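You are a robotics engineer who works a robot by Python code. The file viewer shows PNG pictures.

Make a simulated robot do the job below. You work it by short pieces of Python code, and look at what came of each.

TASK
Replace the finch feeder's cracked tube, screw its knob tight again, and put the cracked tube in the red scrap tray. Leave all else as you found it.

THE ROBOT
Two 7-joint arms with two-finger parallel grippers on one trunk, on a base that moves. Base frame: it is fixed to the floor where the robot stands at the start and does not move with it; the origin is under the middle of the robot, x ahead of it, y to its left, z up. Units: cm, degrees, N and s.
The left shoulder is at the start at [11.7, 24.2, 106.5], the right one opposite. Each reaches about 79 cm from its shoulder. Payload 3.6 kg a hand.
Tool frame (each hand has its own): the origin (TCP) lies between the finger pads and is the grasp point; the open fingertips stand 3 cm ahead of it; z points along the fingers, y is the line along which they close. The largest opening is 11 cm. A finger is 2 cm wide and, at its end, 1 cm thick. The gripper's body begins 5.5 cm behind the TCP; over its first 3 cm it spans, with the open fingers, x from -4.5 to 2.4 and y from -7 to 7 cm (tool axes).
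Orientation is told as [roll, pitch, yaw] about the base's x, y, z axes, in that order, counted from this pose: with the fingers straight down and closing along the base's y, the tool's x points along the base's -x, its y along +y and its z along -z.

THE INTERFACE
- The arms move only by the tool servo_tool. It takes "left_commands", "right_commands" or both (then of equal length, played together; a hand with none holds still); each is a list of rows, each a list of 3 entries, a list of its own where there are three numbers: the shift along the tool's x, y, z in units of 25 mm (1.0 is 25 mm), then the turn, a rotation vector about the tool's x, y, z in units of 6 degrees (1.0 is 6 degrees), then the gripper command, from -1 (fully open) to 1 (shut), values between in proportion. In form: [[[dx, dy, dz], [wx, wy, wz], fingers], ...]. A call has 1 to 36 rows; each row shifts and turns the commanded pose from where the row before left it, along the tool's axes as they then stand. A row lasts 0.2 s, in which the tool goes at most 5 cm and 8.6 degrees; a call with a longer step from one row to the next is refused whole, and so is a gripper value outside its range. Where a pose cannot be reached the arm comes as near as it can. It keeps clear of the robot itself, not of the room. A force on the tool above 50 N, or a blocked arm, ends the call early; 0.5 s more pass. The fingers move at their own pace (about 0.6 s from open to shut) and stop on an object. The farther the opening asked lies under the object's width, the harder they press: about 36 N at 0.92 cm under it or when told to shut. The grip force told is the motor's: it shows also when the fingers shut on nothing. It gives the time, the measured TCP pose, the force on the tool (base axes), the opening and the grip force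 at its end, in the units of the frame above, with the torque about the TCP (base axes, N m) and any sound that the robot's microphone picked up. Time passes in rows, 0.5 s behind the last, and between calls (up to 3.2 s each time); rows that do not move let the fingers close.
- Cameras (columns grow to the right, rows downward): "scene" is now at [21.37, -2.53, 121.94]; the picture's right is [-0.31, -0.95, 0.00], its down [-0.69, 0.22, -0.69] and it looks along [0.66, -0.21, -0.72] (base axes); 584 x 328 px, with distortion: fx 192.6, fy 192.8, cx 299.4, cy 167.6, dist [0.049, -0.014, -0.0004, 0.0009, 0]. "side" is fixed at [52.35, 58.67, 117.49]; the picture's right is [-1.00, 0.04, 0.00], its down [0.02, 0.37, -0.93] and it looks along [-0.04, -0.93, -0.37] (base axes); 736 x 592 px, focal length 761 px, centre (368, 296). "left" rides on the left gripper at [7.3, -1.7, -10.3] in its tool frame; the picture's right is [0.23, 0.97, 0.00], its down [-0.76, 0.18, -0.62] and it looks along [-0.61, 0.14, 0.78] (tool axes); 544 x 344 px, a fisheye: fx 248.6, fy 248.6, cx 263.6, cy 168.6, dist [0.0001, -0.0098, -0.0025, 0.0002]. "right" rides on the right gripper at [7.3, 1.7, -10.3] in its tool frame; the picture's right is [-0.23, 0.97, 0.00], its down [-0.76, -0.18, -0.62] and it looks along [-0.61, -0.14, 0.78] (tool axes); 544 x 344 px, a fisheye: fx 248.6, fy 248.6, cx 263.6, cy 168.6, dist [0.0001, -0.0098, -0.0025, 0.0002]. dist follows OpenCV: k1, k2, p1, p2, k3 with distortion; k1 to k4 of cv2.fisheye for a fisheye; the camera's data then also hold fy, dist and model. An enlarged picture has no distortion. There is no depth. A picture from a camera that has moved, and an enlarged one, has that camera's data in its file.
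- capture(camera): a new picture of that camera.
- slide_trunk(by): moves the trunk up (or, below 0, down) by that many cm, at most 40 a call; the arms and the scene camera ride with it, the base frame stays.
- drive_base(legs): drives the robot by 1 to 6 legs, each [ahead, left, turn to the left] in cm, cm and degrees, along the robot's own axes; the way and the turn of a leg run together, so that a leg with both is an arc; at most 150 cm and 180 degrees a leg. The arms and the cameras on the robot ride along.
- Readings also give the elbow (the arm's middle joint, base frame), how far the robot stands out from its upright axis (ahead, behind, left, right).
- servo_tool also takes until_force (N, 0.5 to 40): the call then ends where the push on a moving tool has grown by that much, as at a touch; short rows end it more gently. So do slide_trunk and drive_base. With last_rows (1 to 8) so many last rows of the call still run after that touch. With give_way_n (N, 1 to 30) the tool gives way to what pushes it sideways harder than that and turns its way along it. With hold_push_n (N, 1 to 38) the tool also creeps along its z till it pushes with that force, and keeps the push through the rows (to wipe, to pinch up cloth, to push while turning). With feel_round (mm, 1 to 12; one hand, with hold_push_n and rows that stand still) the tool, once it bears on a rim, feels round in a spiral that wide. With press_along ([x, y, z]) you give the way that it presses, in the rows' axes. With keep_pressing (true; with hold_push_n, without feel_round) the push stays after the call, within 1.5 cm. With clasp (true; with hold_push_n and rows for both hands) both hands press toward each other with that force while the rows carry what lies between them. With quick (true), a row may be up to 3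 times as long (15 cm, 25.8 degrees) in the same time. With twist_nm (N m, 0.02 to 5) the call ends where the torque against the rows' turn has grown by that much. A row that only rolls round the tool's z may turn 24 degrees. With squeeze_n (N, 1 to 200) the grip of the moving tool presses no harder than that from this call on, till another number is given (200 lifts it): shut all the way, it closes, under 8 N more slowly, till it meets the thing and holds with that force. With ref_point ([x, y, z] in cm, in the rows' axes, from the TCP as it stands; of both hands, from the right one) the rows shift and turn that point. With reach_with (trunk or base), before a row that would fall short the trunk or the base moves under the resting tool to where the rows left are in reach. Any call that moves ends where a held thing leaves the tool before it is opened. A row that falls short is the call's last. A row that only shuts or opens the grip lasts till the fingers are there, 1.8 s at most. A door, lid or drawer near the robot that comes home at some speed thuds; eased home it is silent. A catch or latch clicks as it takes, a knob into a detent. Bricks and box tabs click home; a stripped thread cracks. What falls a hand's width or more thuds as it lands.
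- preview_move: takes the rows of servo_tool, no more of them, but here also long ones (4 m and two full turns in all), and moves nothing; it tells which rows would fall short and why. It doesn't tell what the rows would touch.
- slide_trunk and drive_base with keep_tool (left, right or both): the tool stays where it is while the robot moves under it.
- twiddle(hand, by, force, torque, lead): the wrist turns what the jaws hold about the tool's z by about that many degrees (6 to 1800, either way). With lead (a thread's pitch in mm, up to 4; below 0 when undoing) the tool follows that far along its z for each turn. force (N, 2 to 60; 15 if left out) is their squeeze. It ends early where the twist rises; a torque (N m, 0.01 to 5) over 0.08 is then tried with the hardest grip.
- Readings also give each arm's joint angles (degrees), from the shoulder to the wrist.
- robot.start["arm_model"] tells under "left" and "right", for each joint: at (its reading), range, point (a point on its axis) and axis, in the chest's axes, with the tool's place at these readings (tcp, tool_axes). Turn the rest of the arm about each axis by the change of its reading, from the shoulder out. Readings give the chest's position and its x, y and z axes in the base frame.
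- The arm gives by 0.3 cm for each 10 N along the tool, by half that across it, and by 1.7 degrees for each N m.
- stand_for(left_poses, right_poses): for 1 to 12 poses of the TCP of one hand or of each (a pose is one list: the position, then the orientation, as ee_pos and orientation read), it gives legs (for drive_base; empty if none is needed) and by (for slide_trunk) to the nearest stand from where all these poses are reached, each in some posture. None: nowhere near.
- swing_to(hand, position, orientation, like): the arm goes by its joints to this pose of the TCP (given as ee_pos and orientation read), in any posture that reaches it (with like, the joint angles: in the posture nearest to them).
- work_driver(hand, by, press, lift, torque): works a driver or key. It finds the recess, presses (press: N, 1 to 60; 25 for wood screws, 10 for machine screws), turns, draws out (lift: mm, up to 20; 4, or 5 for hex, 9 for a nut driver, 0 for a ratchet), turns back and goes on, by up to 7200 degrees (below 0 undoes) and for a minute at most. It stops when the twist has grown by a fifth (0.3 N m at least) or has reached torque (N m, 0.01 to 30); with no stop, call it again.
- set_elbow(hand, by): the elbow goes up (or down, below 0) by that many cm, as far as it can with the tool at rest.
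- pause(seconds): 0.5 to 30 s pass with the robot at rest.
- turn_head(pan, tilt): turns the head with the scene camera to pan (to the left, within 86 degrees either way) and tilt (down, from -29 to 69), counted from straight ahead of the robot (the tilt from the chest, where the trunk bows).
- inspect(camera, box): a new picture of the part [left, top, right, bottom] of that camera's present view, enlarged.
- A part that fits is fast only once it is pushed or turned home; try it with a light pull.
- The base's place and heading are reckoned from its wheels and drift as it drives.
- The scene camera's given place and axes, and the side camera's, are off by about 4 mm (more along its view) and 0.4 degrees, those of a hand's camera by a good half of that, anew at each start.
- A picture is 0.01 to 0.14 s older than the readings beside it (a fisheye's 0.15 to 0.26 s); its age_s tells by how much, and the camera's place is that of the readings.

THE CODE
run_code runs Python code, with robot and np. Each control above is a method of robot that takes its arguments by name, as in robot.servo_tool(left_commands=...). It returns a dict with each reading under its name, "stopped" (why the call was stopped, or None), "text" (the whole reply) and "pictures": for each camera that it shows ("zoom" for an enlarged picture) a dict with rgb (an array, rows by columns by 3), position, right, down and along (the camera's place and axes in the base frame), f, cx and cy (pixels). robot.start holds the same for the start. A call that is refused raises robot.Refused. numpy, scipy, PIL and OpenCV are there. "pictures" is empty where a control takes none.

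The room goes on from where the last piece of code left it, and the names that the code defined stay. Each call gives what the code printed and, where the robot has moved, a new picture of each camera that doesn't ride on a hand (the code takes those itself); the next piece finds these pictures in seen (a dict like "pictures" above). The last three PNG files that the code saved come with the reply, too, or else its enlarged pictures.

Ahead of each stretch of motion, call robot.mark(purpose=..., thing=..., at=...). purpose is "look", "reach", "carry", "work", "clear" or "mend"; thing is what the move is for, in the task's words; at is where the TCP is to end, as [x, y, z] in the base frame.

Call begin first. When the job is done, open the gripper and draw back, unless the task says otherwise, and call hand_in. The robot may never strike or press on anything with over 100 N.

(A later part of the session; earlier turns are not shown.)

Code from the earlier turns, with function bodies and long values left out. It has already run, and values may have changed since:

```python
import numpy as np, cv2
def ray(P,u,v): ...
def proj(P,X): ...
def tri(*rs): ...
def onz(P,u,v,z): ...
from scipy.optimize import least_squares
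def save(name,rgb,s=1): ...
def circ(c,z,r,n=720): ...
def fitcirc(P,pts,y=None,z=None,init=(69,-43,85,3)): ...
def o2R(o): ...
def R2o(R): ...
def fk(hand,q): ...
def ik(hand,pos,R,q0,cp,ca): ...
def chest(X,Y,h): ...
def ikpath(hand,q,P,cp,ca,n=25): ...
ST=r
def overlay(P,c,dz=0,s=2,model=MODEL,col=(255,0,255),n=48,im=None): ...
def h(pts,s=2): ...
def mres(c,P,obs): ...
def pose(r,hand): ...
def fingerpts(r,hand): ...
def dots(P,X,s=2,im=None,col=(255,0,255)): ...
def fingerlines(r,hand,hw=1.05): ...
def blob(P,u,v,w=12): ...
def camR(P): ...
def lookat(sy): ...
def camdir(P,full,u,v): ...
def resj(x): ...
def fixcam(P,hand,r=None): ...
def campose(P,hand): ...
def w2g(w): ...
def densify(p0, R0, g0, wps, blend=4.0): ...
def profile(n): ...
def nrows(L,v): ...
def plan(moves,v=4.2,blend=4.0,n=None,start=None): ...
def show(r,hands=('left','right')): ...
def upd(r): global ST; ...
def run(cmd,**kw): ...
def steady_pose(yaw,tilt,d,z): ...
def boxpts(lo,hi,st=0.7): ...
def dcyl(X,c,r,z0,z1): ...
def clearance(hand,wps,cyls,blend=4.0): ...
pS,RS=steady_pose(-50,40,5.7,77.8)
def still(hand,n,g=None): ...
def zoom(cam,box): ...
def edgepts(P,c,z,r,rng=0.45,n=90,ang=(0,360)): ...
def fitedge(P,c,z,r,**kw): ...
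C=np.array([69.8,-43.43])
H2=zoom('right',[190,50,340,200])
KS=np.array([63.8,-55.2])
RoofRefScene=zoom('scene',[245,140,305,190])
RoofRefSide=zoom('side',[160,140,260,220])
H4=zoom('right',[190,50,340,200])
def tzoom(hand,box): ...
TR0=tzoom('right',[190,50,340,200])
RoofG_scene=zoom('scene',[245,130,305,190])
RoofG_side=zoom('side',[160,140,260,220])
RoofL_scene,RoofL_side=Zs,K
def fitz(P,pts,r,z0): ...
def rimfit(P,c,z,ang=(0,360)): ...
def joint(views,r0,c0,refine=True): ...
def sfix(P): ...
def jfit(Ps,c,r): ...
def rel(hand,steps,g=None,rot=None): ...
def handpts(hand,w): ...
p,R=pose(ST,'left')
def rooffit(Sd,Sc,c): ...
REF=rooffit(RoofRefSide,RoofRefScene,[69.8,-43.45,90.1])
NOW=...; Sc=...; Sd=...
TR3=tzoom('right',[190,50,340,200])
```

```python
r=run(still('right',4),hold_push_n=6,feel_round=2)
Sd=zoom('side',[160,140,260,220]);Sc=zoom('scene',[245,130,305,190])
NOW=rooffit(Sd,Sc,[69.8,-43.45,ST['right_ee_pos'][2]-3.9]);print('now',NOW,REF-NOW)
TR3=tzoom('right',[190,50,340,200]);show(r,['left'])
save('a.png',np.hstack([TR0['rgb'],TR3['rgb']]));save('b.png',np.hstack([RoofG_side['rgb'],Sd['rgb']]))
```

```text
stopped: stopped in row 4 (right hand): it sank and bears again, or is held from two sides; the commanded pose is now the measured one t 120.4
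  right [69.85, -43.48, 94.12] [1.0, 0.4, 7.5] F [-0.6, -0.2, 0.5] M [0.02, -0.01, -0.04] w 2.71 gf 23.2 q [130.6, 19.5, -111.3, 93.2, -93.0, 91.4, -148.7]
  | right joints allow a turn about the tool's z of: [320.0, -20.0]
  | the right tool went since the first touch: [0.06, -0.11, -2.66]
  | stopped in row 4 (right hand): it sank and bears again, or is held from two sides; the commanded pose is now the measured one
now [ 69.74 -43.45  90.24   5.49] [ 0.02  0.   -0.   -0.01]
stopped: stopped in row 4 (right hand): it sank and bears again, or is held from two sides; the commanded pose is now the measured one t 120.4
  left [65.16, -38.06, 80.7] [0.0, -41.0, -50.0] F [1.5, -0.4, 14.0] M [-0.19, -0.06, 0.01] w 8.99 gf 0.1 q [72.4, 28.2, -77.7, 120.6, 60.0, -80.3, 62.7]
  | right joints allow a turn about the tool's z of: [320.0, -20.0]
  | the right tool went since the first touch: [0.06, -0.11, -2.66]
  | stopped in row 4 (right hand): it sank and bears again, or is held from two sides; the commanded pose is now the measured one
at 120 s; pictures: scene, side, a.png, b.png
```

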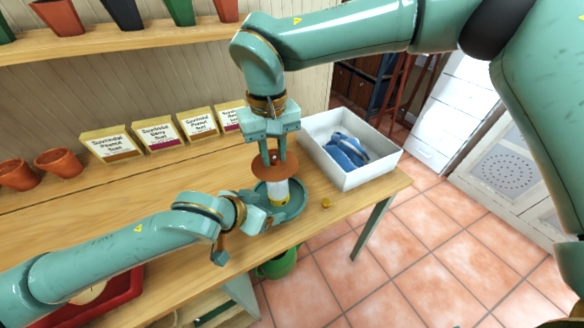

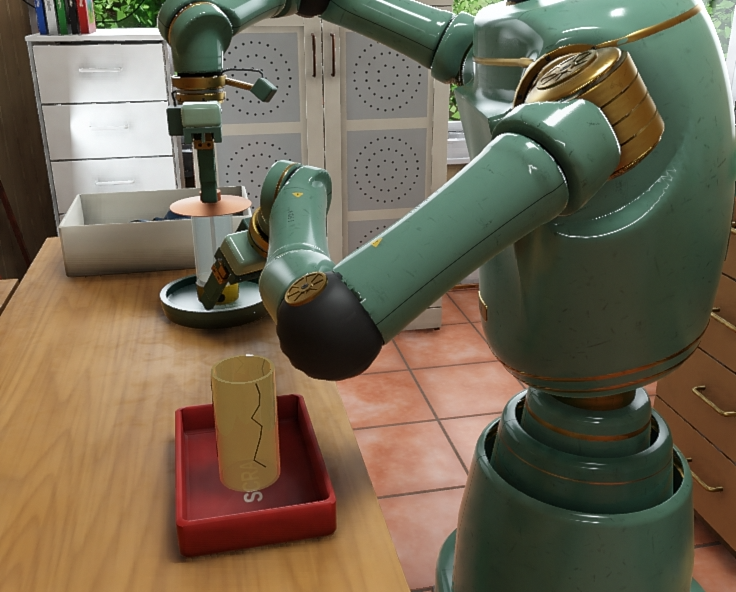

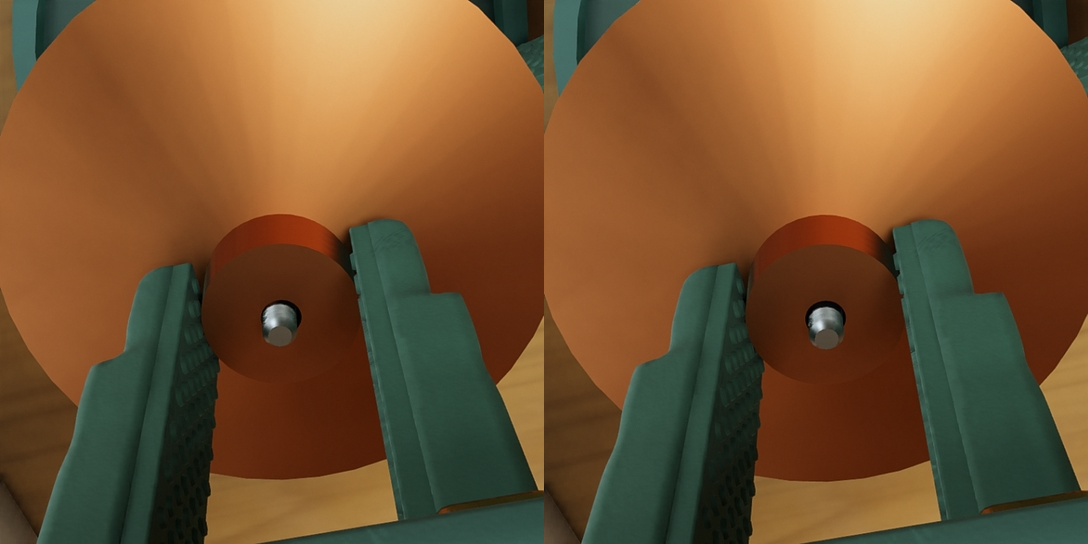

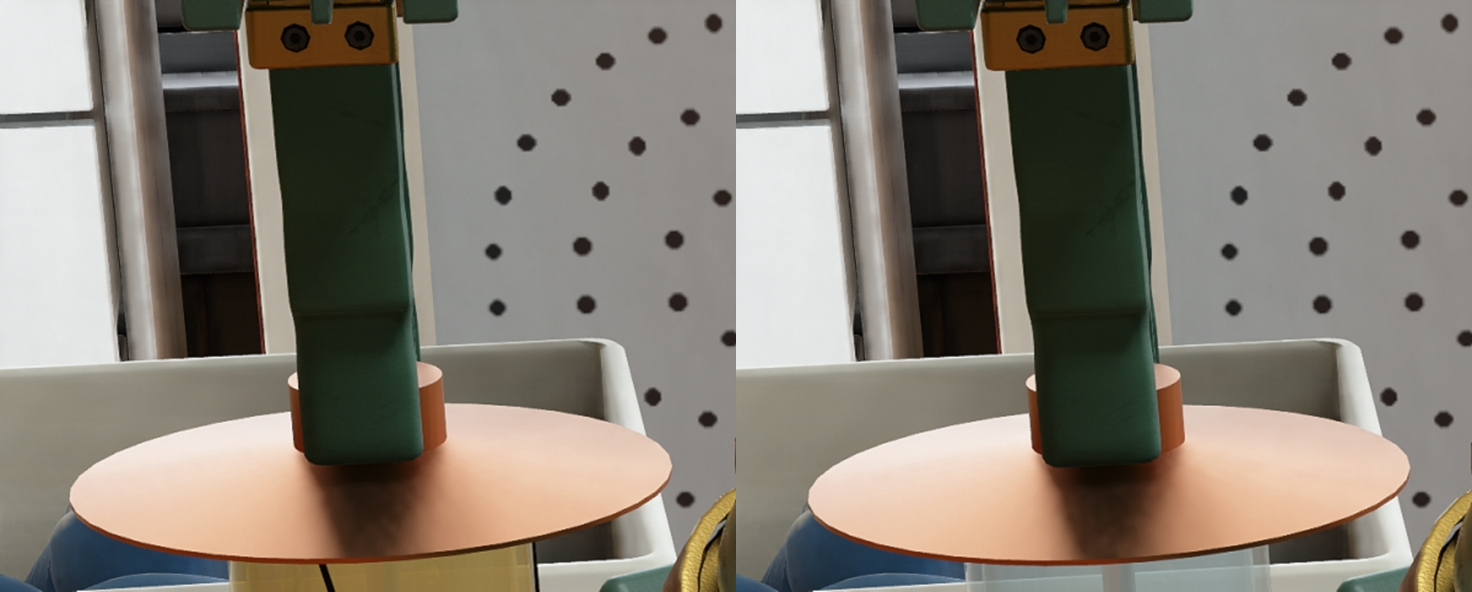

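```python
robot.mark(purpose='clear',thing="feeder's roof",at=[C[0],C[1],98.5])
r=run(still('right',1,w2g(4.2)))
p,R=pose(ST,'right')
wps=[([p[0],p[1],98.7],[0,0,8],None),([KS[0],KS[1],98.5],[0,0,14],None),([KS[0],KS[1],78.8],[0,0,23],None)]
cl=clearance('right',wps,[(C,5.5,90.1,90.6),(C,1.4,90,92.05),(C,0.3,90,92.6)]);print(cl)
cmd=plan({'right':wps},v=3.8);t=robot.preview_move(**cmd)['text'];print(t)
if ST['right_gripper_width']>3.8 and cl.min()>0.3 and 'every row' in t:
    robot.mark(purpose='reach',thing="feeder's knob",at=[KS[0],KS[1],78.75])
    r=run(cmd)
H6=zoom('right',[190,50,340,200]);TK=tzoom('right',[220,100,310,190]);print(fitedge(TK,(0.05,0),1.65,1.37,rng=.25,ang=(100,260)))
save('a.png',np.hstack([H4['rgb'],H6['rgb']]))
RodSide=zoom('side',[185,165,235,205]);RodScene=zoom('scene',[260,143,290,173]);save('b.png',RodSide['rgb']);save('c.png',RodScene['rgb'],2)
```

```text
stopped: None t 121.6
  right [69.88, -43.44, 94.0] [1.0, 0.4, 7.5] F [0.3, 0.5, -0.4] M [-0.02, -0.01, 0.0] w 4.21 gf 0.1 q [130.6, 19.4, -111.4, 93.0, -93.0, 91.4, -148.9]
  | right joints allow a turn about the tool's z of: [320.0, -20.0]
[0.33 0.69 1.79]
every row is in reach
stopped: None t 124.6
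  right [63.87, -55.17, 78.92] [0.1, -0.2, 22.9] F [-0.2, 0.2, 0.2] M [-0.01, 0.01, -0.02] w 4.21 gf 0.1 q [119.3, 39.6, -124.0, 115.3, -111.8, 73.9, -151.2]
  | right joints allow a turn about the tool's z of: [360.0, -20.0]
(array([ 0.15, -0.09,  1.28]), 0.99)
at 125 s; pictures: scene, side, a.png, b.png, c.png
```

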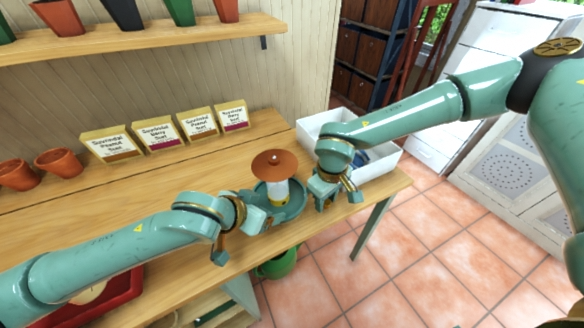

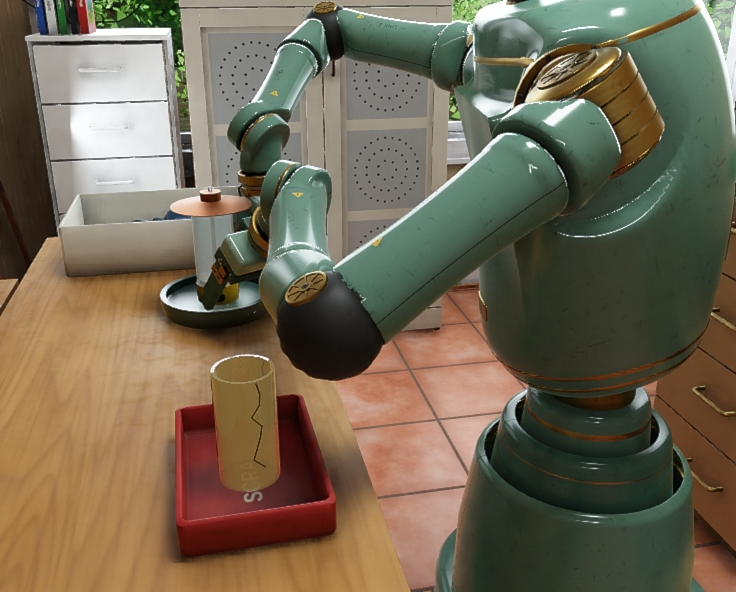

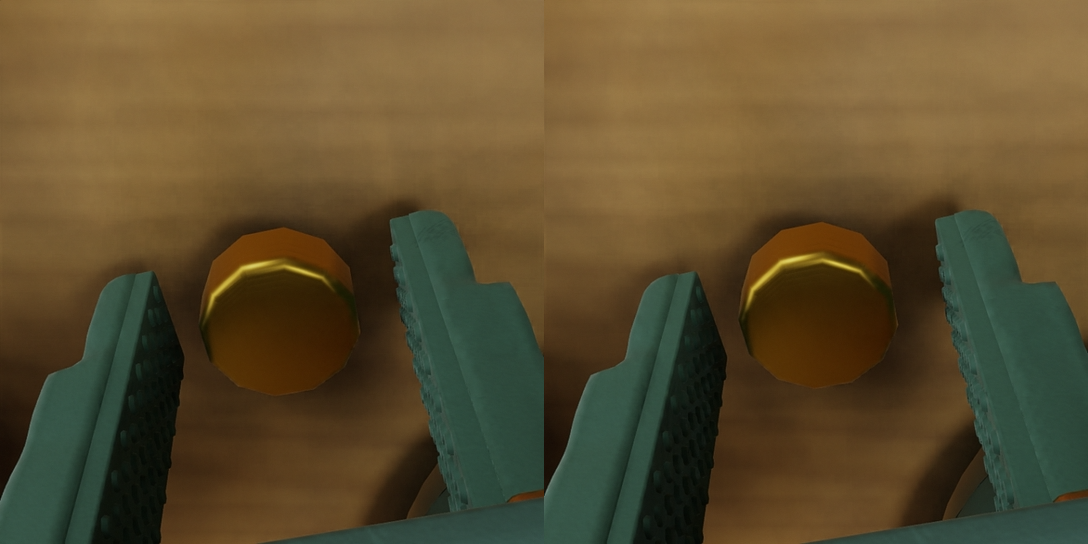

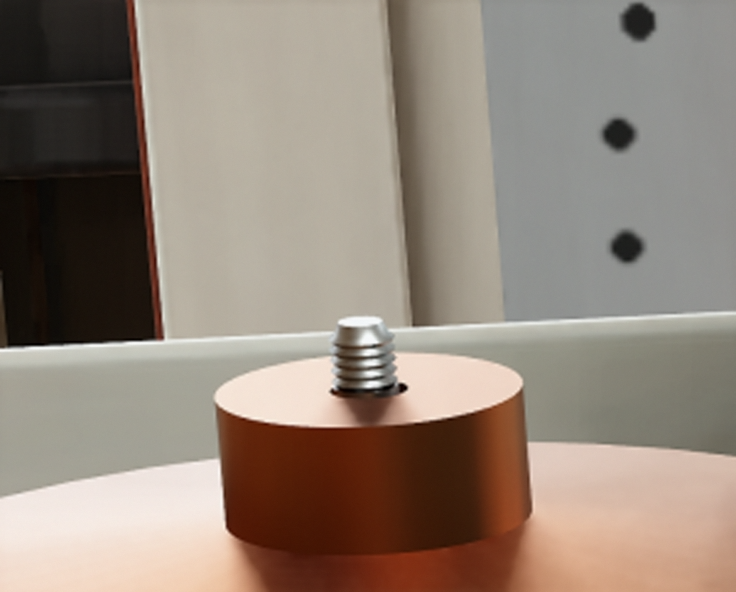

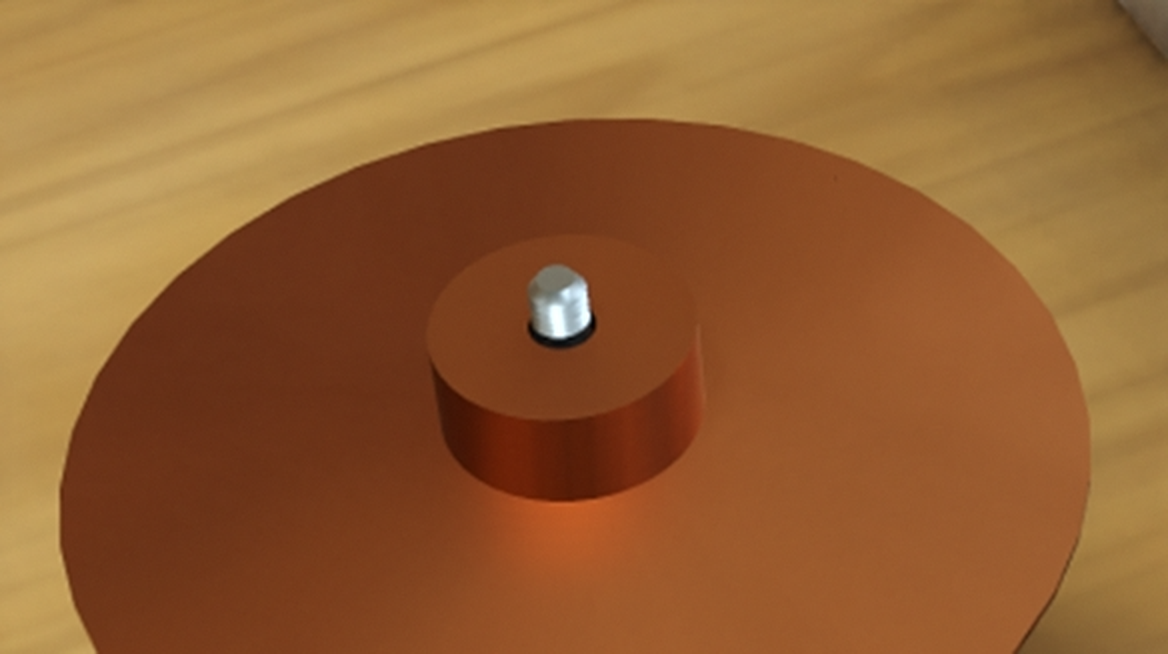

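```python
r=run({'right_commands':[[[0.05/2.5,-0.07/2.5,0.15/2.5],[0,0,0],w2g(3.4)],[[0,0,0],[0,0,0],1.0]]},squeeze_n=20)
H7=zoom('right',[190,50,340,200])
p,R=pose(ST,'right')
wps=[([p[0],p[1],99.5],[0,0,14],None),([69.8,-43.43,100],[0,0,8],None),([69.8,-43.43,97.05],[0,0,8],None)]
cmd=plan({'right':wps},v=3.6,blend=3);t=robot.preview_move(**cmd)['text'];print(t,clearance('right',wps,[(C,5.5,90.1,90.6),(C,1.4,90,92.7)],3))
if 2.4<ST['right_gripper_width']<2.85 and 'every row' in t:
    robot.mark(purpose='carry',thing="feeder's knob, onto the rod",at=[69.8,-43.43,96.5])
    r=run(cmd)
H8=zoom('right',[190,50,340,200]);save('a.png',np.hstack([H2['rgb'],H7['rgb'],H8['rgb']]))
Kd=zoom('side',[185,160,235,200]);Kc=zoom('scene',[260,138,290,168]);save('b.png',Kd['rgb']);save('c.png',Kc['rgb'],2)
```

```text
stopped: None t 125.8
  right [63.82, -55.26, 78.78] [0.1, -0.3, 22.9] F [0.5, -0.4, 0.8] M [-0.01, 0.01, -0.01] w 2.63 gf 17.4 q [119.2, 39.8, -124.0, 115.5, -112.0, 73.7, -150.9]
  | right joints allow a turn about the tool's z of: [360.0, -20.0]
every row is in reach [2.01 1.35]
stopped: None t 128.7
  right [69.68, -43.34, 96.89] [-0.1, 0.1, 8.3] F [-0.3, -0.1, -1.4] M [-0.01, -0.02, -0.01] w 2.63 gf 17.4 q [134.1, 18.6, -111.1, 91.7, -91.5, 94.9, -152.0]
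  | right joints allow a turn about the tool's z of: [320.0, -20.0]
at 129 s; pictures: scene, side, a.png, b.png, c.png
```

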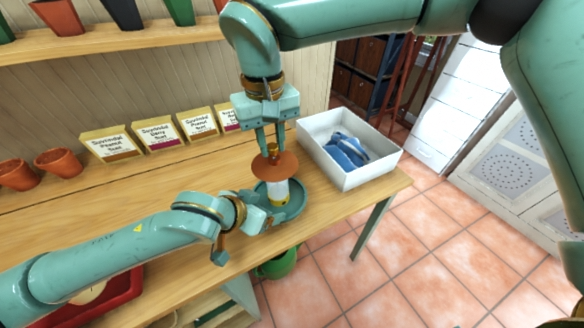

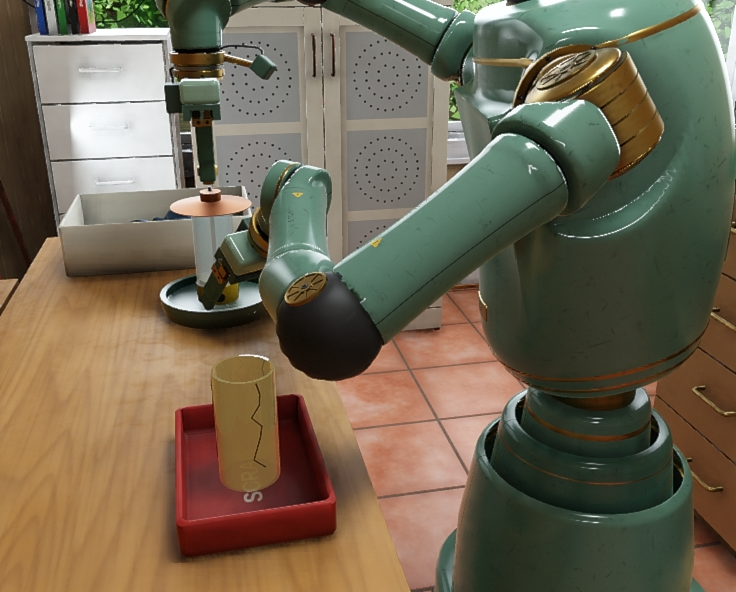

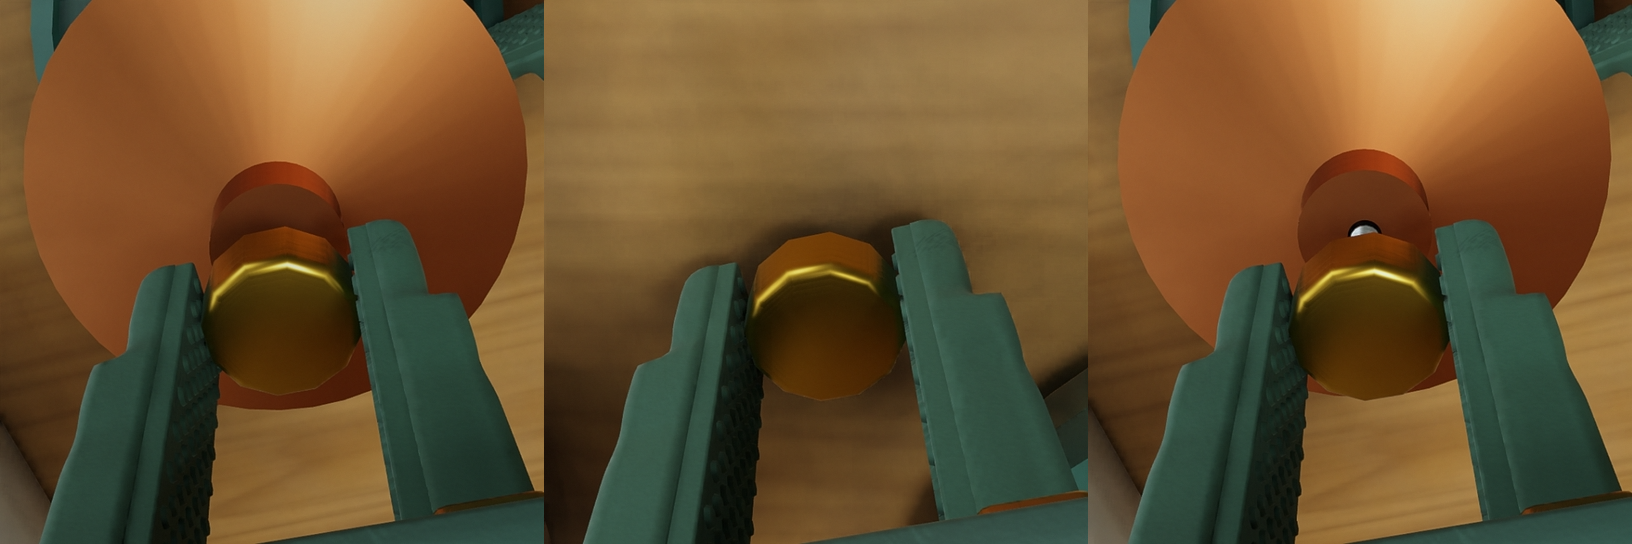

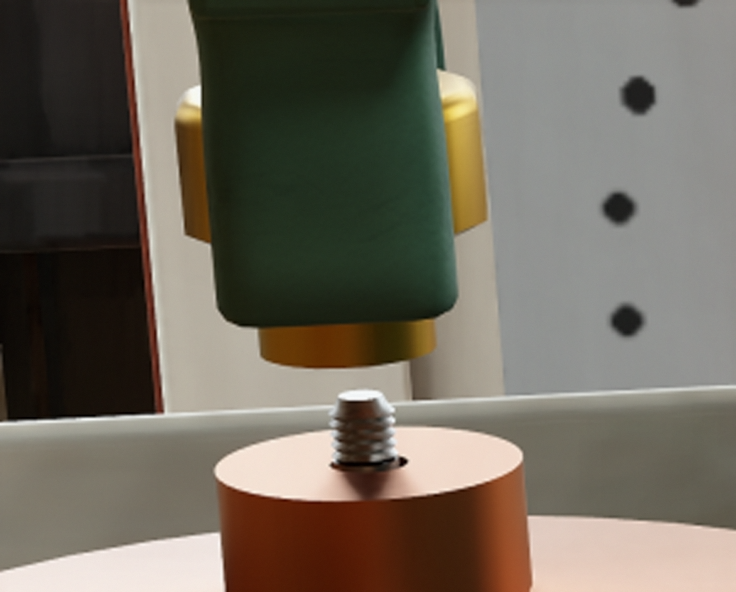

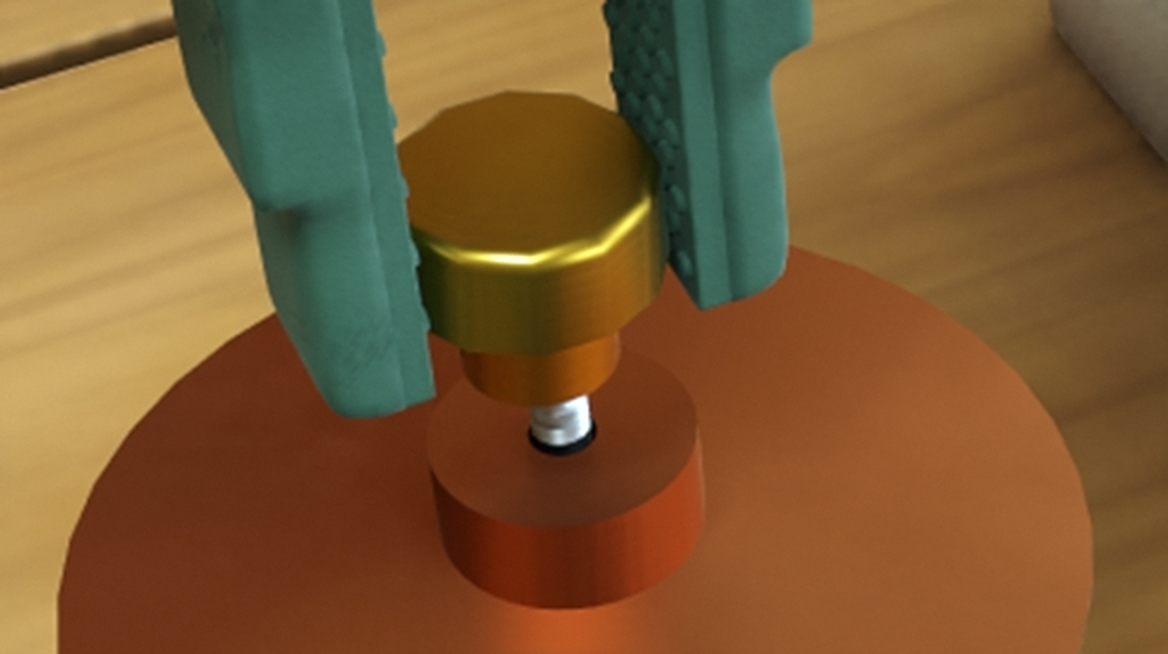

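```python
RODTIP=tri(ray(sfix(RodSide),361,322),ray(RodScene,*h([(555,278)])[0]))[0]
k=tri(ray(sfix(Kd),348.5,350),ray(Kc,*h([(540.5,351)])[0]));print(RODTIP,k,RODTIP-k[0])
d=(RODTIP-k[0])*0.7
r=run(rel('right',[[d[0],d[1],-.3]]))
Kd=zoom('side',[185,160,235,200]);Kc=zoom('scene',[260,138,290,168])
z=k[0][2]-.3
M=[(z,.8),(z+1.12,1.39)]
save('b.png',overlay(sfix(Kd),RODTIP[:2],model=M));save('c.png',overlay(Kc,RODTIP[:2],model=M))
```

```text
[ 69.8  -43.47  92.75] (array([ 69.86, -43.36,  93.2 ]), [np.float64(0.03736083377289024), np.float64(0.03736083377286011)]) [-0.06 -0.11 -0.45]
stopped: None t 129.2
  right [69.67, -43.45, 96.62] [-0.1, 0.1, 8.3] F [-0.7, 0.6, 0.3] M [0.03, 0.01, 0.03] w 2.63 gf 17.5 q [133.8, 18.8, -111.2, 92.1, -91.8, 94.5, -151.6]
  | right joints allow a turn about the tool's z of: [320.0, -20.0]
at 129 s; pictures: scene, side, b.png, c.png
```

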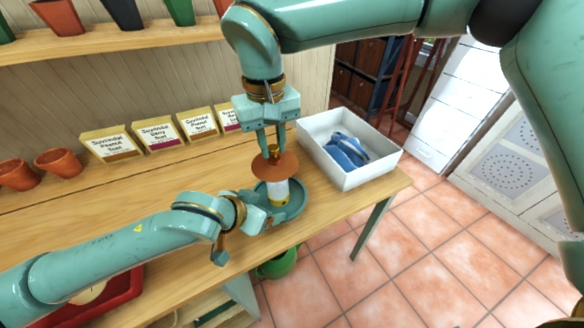

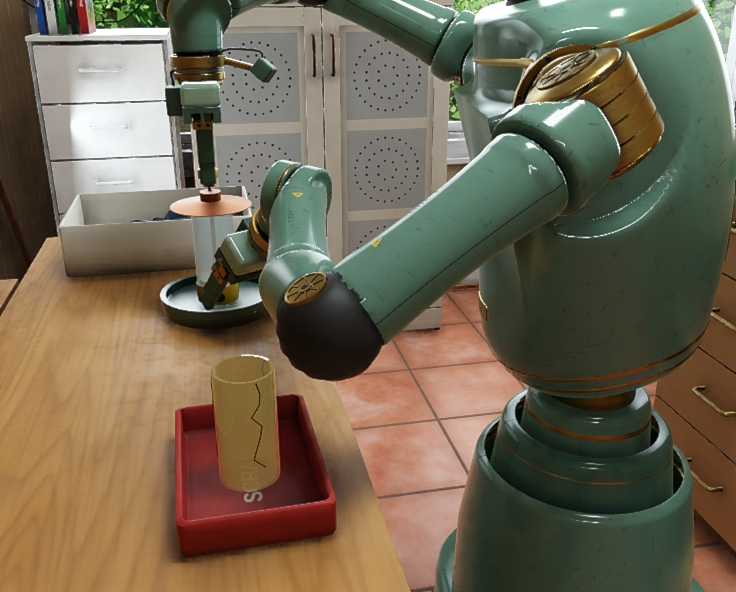

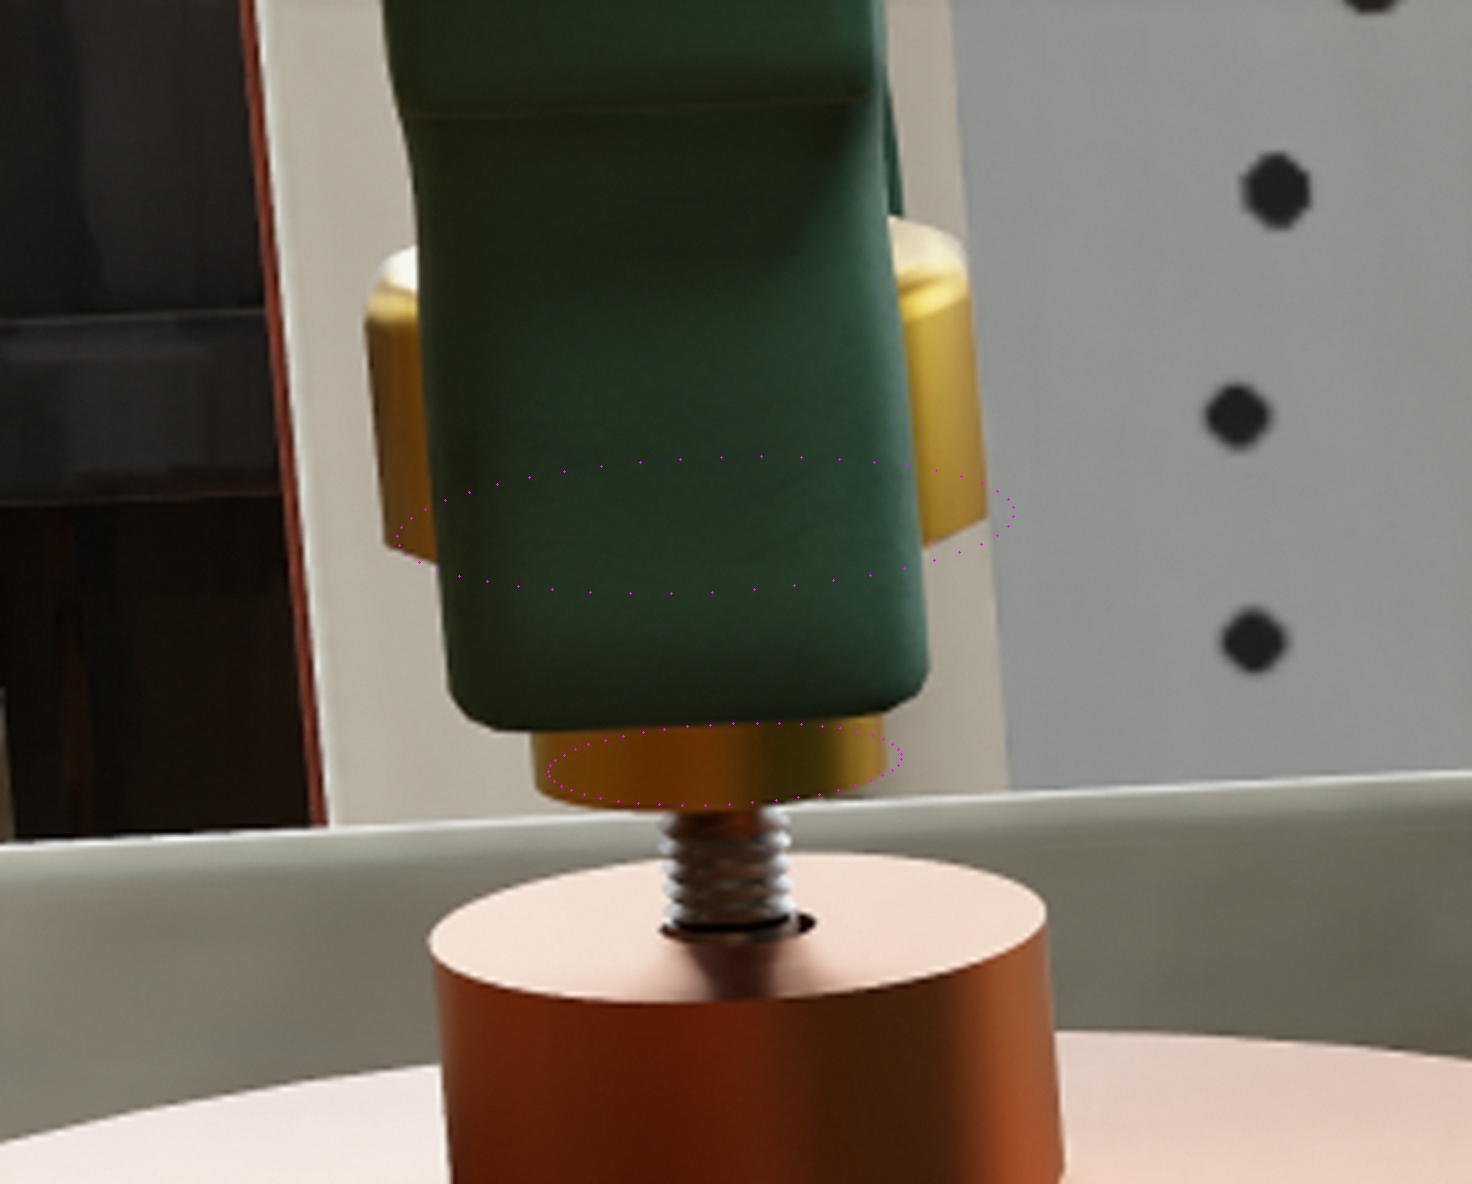

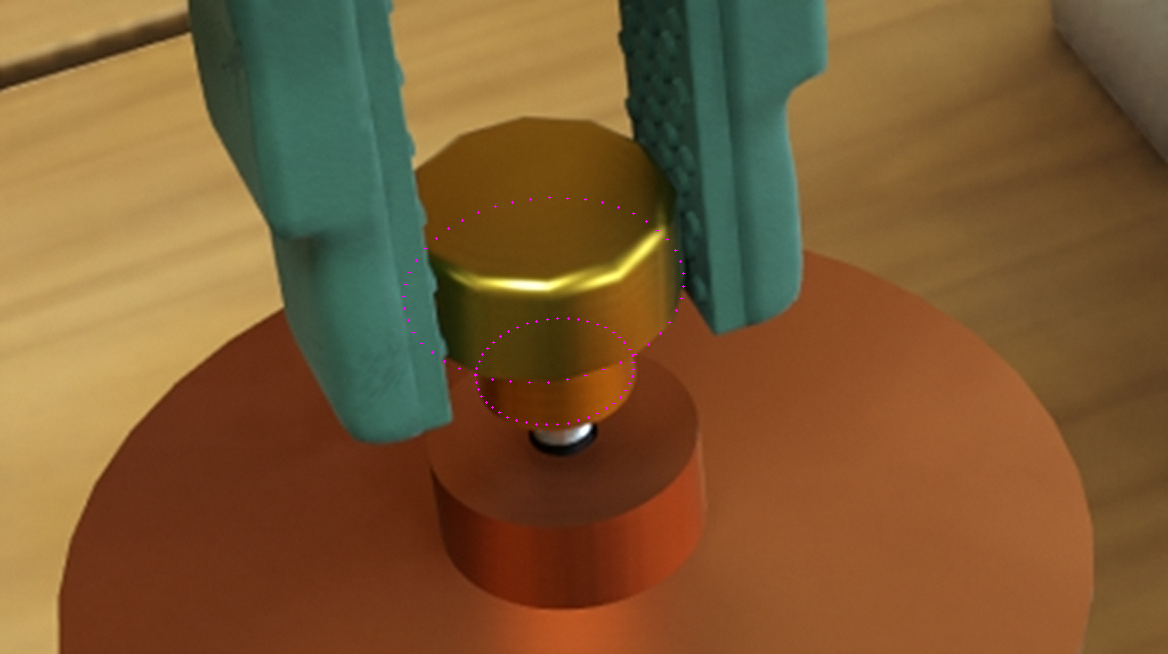

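```python
r=run(rel('right',[[-.04,0,-.06]]+[[0,0,-.08]]*6),until_force=3)
Kd1=zoom('side',[185,160,235,200]);Kc1=zoom('scene',[260,138,290,168])
save('b.png',np.hstack([Kd['rgb'],Kd1['rgb']]));save('c.png',Kc1['rgb'],2)
```

```text
stopped: stopped in row 5 (right hand): the force on the tool changed by as much as was asked; the commanded pose now lies on the row's line, as far along as the tool got t 130.7
  right [69.76, -43.41, 96.28] [-0.1, 0.1, 8.3] F [0.2, 1.0, 0.1] M [-0.01, -0.01, 0.02] w 2.63 gf 17.5 q [133.6, 18.8, -111.2, 92.3, -91.9, 94.1, -151.2]
  | right joints allow a turn about the tool's z of: [320.0, -20.0]
  | stopped in row 5 (right hand): the force on the tool changed by as much as was asked; the commanded pose now lies on the row's line, as far along as the tool got
at 131 s; pictures: scene, side, b.png, c.png
```

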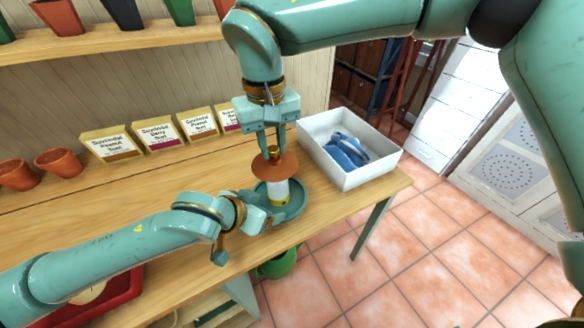

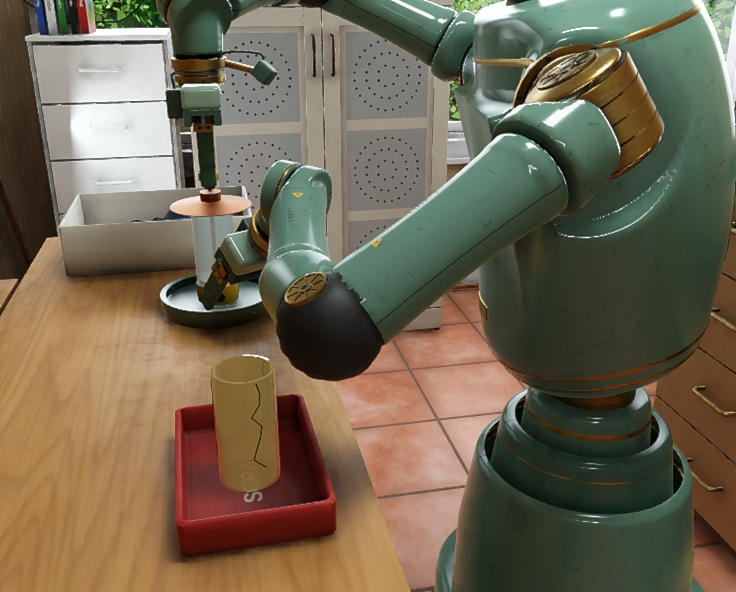

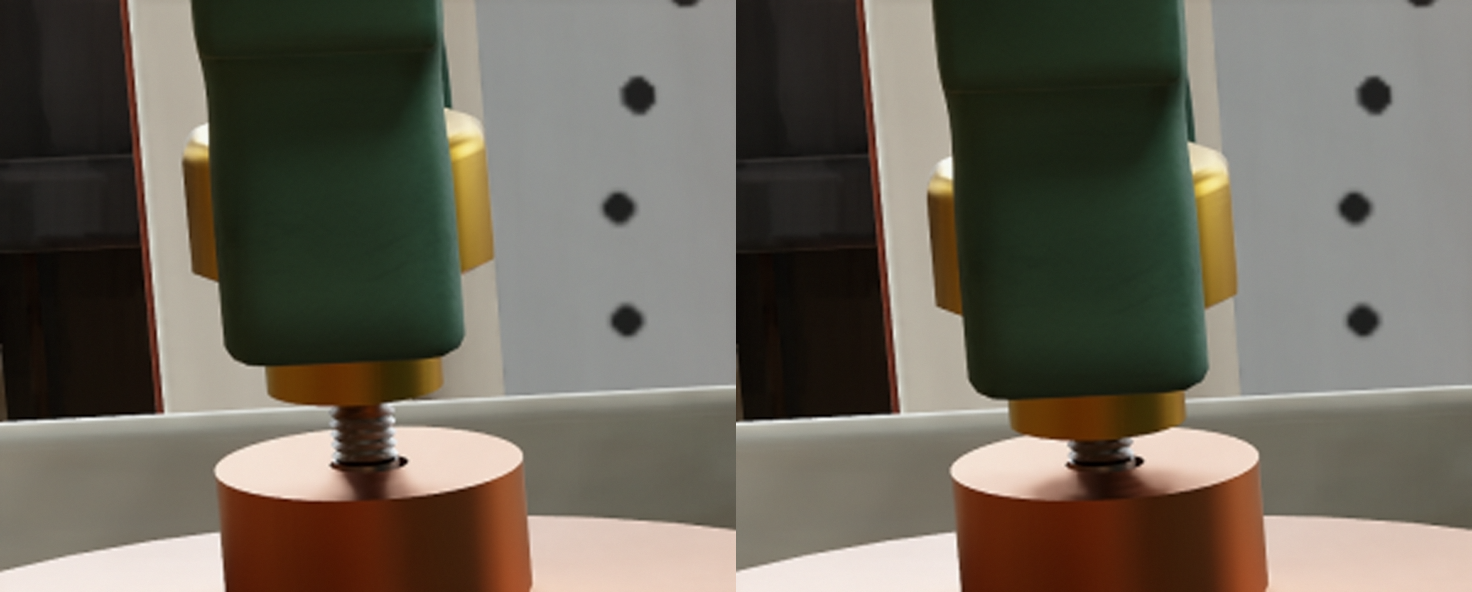

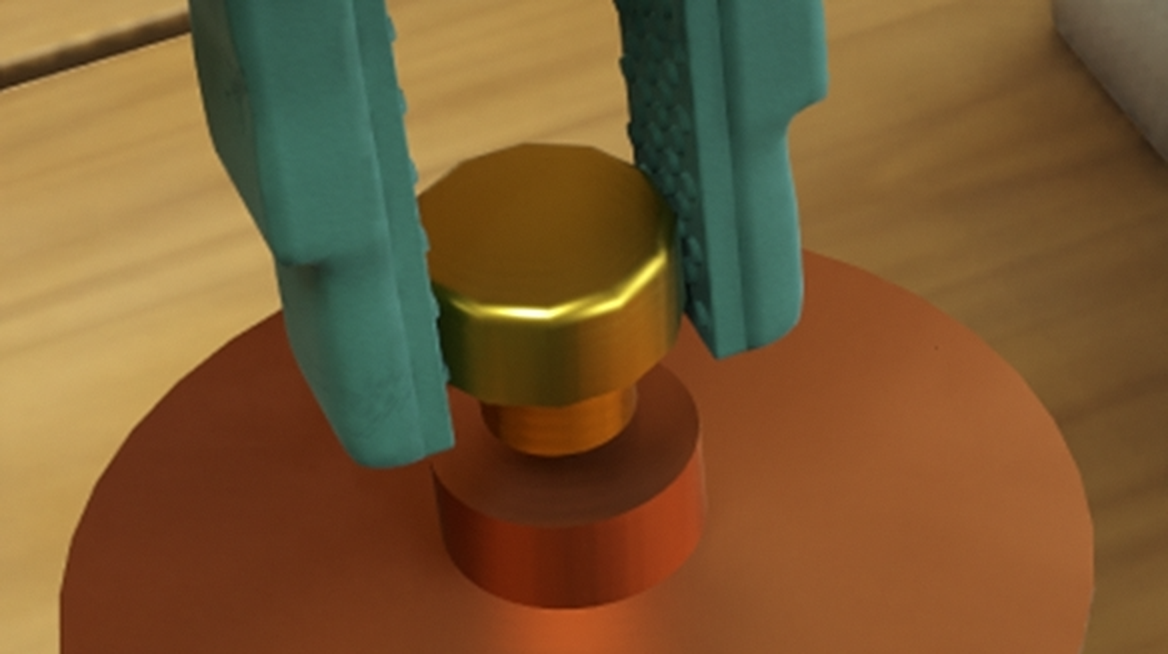

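```python
robot.mark(purpose='work',thing="feeder's knob, screw it tight",at=[69.8,-43.43,95.9])
rows=[[[0,0,0],[0,0,a/6],1.0] for a in[4,10,18]+[23]*11+[15]]
r=run({'right_commands':rows},hold_push_n=4,twist_nm=0.15)
Kd2=zoom('side',[185,160,235,200]);H9=zoom('right',[190,50,340,200]);show(r,['left'])
save('b.png',np.hstack([Kd1['rgb'],Kd2['rgb']]));save('c.png',np.hstack([H8['rgb'],H9['rgb']]))
```

```text
stopped: None t 134.2
  right [69.56, -43.42, 96.16] [0.1, 0.0, 68.0] F [-1.0, 2.2, 2.6] M [0.04, 0.02, 0.01] w 2.63 gf 18.0 q [126.7, 20.8, -102.2, 92.4, -102.4, 102.6, 148.0]
  | right joints allow a turn about the tool's z of: [20.0, -320.0]
stopped: None t 134.2
  left [65.15, -38.06, 80.69] [0.0, -41.0, -50.0] F [1.9, -0.2, 13.2] M [-0.2, -0.06, 0.03] w 8.97 gf 0.0 q [72.4, 28.1, -77.7, 120.6, 59.9, -80.3, 62.8]
  | right joints allow a turn about the tool's z of: [20.0, -320.0]
at 134 s; pictures: scene, side, b.png, c.png
```

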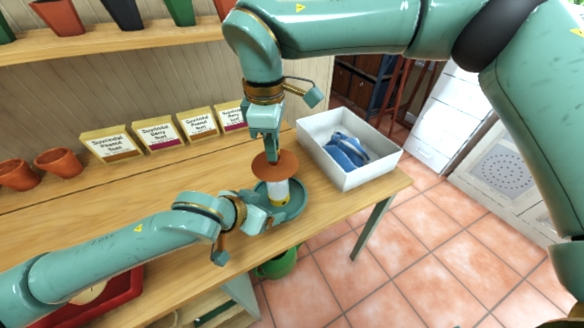

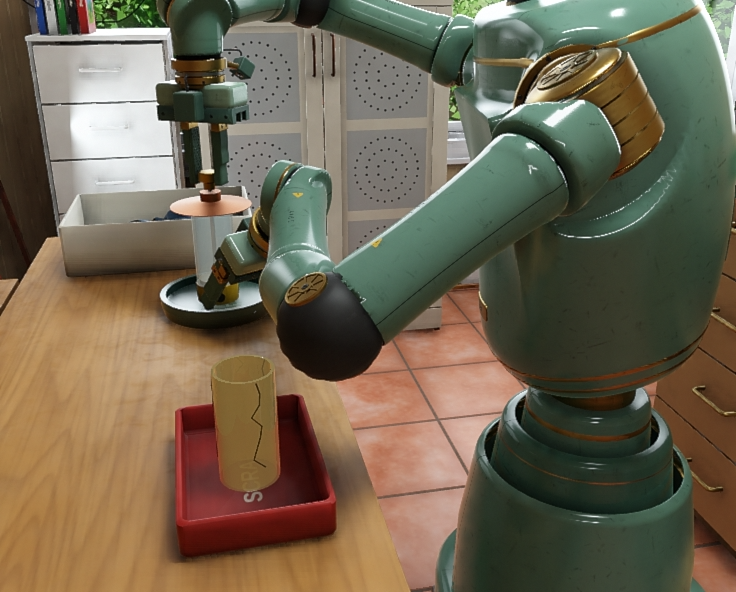

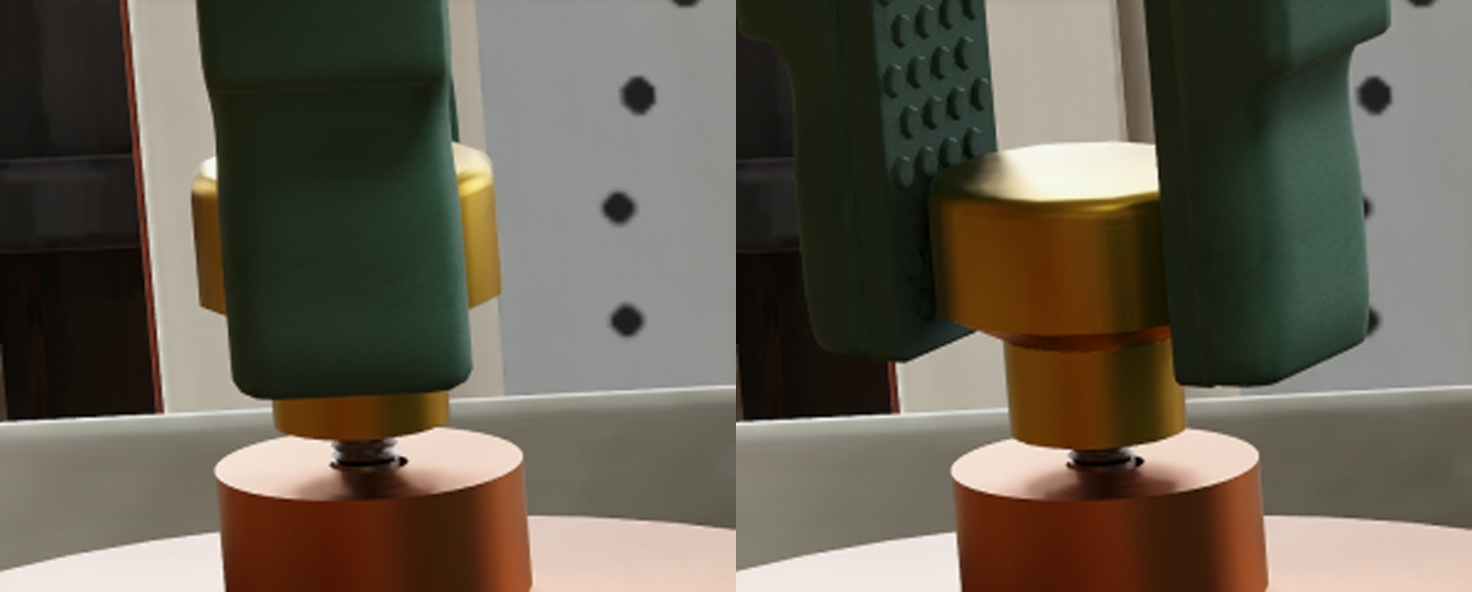

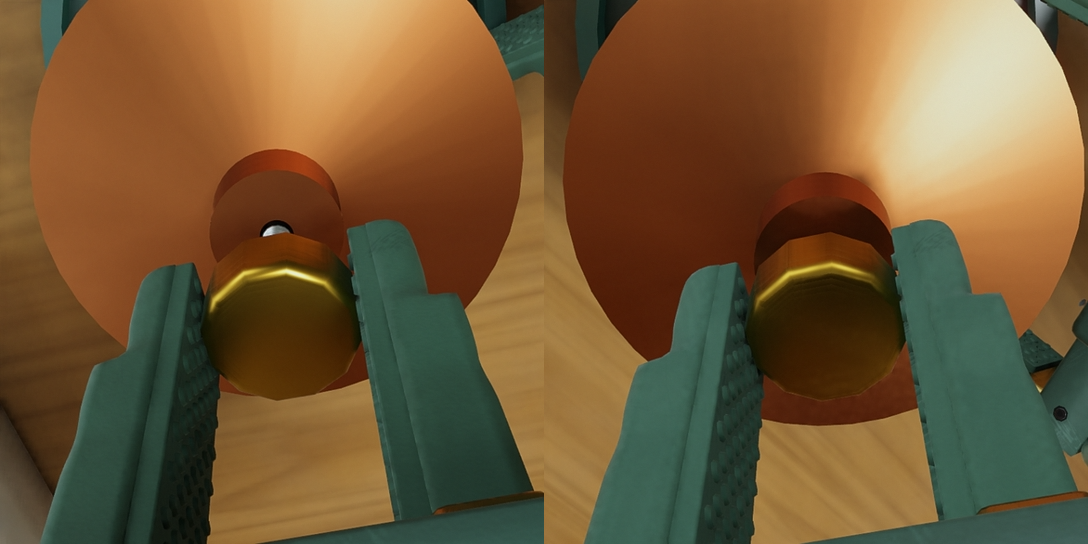

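```python
SW=[9,18]+[23]*11+[14,6];print(sum(SW))
def regrip(sw=SW,sq=20):
    g=w2g(3.8)
    return run({'right_commands':[[[0,0,0],[0,0,0],g]]+[[[0,0,0],[0,0,-a/6],g] for a in sw]+[[[0,0,0],[0,0,0],1.0]]},squeeze_n=sq)
def stroke(sw=SW,tw=0.12):
    return run({'right_commands':[[[0,0,0.1*a/360/2.5],[0,0,a/6],1.0] for a in sw]},twist_nm=tw)
ims=[]
for i in range(3):
    r=regrip()
    if r['stopped'] or not 2.5<ST['right_gripper_width']<2.85 or np.linalg.norm(ST['right_contact_force'])>9: break
    r=stroke();ims.append(zoom('side',[185,160,235,200])['rgb'][:,150:600])
    if r['stopped'] or np.linalg.norm(ST['right_contact_force'])>9: break
if ims: save('b.png',np.hstack(ims))
```

```text
300
stopped: None t 139.3
  right [69.59, -43.41, 96.01] [-0.1, 0.0, 8.0] F [-0.4, 4.5, 0.3] M [-0.05, -0.03, 0.03] w 2.63 gf 18.0 q [132.2, 19.3, -109.8, 92.6, -93.8, 95.3, -150.7]
  | right joints allow a turn about the tool's z of: [320.0, -20.0]
stopped: None t 142.7
  right [69.78, -43.41, 96.04] [0.0, 0.3, 67.8] F [-2.2, -0.8, -1.5] M [0.02, -0.05, 0.01] w 2.63 gf 17.7 q [126.3, 20.8, -101.6, 92.5, -103.3, 103.5, 148.3]
  | right joints allow a turn about the tool's z of: [20.0, -320.0]
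stopped: None t 147.1
  right [69.78, -43.38, 96.01] [-0.1, 0.3, 8.1] F [0.8, 3.5, 0.8] M [-0.09, -0.05, -0.06] w 2.66 gf 17.4 q [132.3, 19.3, -109.9, 92.6, -93.7, 95.2, -150.8]
  | right joints allow a turn about the tool's z of: [320.0, -20.0]
stopped: None t 150.5
  right [69.76, -43.39, 95.83] [0.2, 0.4, 67.8] F [-3.1, -0.3, -0.7] M [-0.02, 0.0, 0.02] w 2.66 gf 16.6 q [126.6, 20.6, -102.7, 92.3, -102.2, 102.2, 148.4]
  | right joints allow a turn about the tool's z of: [20.0, -320.0]
stopped: None t 155.2
  right [69.79, -43.35, 95.77] [-0.2, 0.0, 8.3] F [1.1, -0.9, 0.4] M [0.01, 0.02, 0.03] w 2.66 gf 16.7 q [132.0, 19.2, -110.0, 92.5, -93.9, 94.8, -150.7]
  | right joints allow a turn about the tool's z of: [320.0, -20.0]
stopped: None t 158.6
  right [69.82, -43.3, 95.71] [0.1, 0.1, 67.8] F [-1.6, 3.2, 0.7] M [0.0, 0.0, -0.01] w 2.66 gf 17.1 q [125.7, 20.8, -101.8, 92.4, -103.3, 102.7, 148.4]
  | right joints allow a turn about the tool's z of: [20.0, -320.0]
at 159 s; pictures: scene, side, b.png
```

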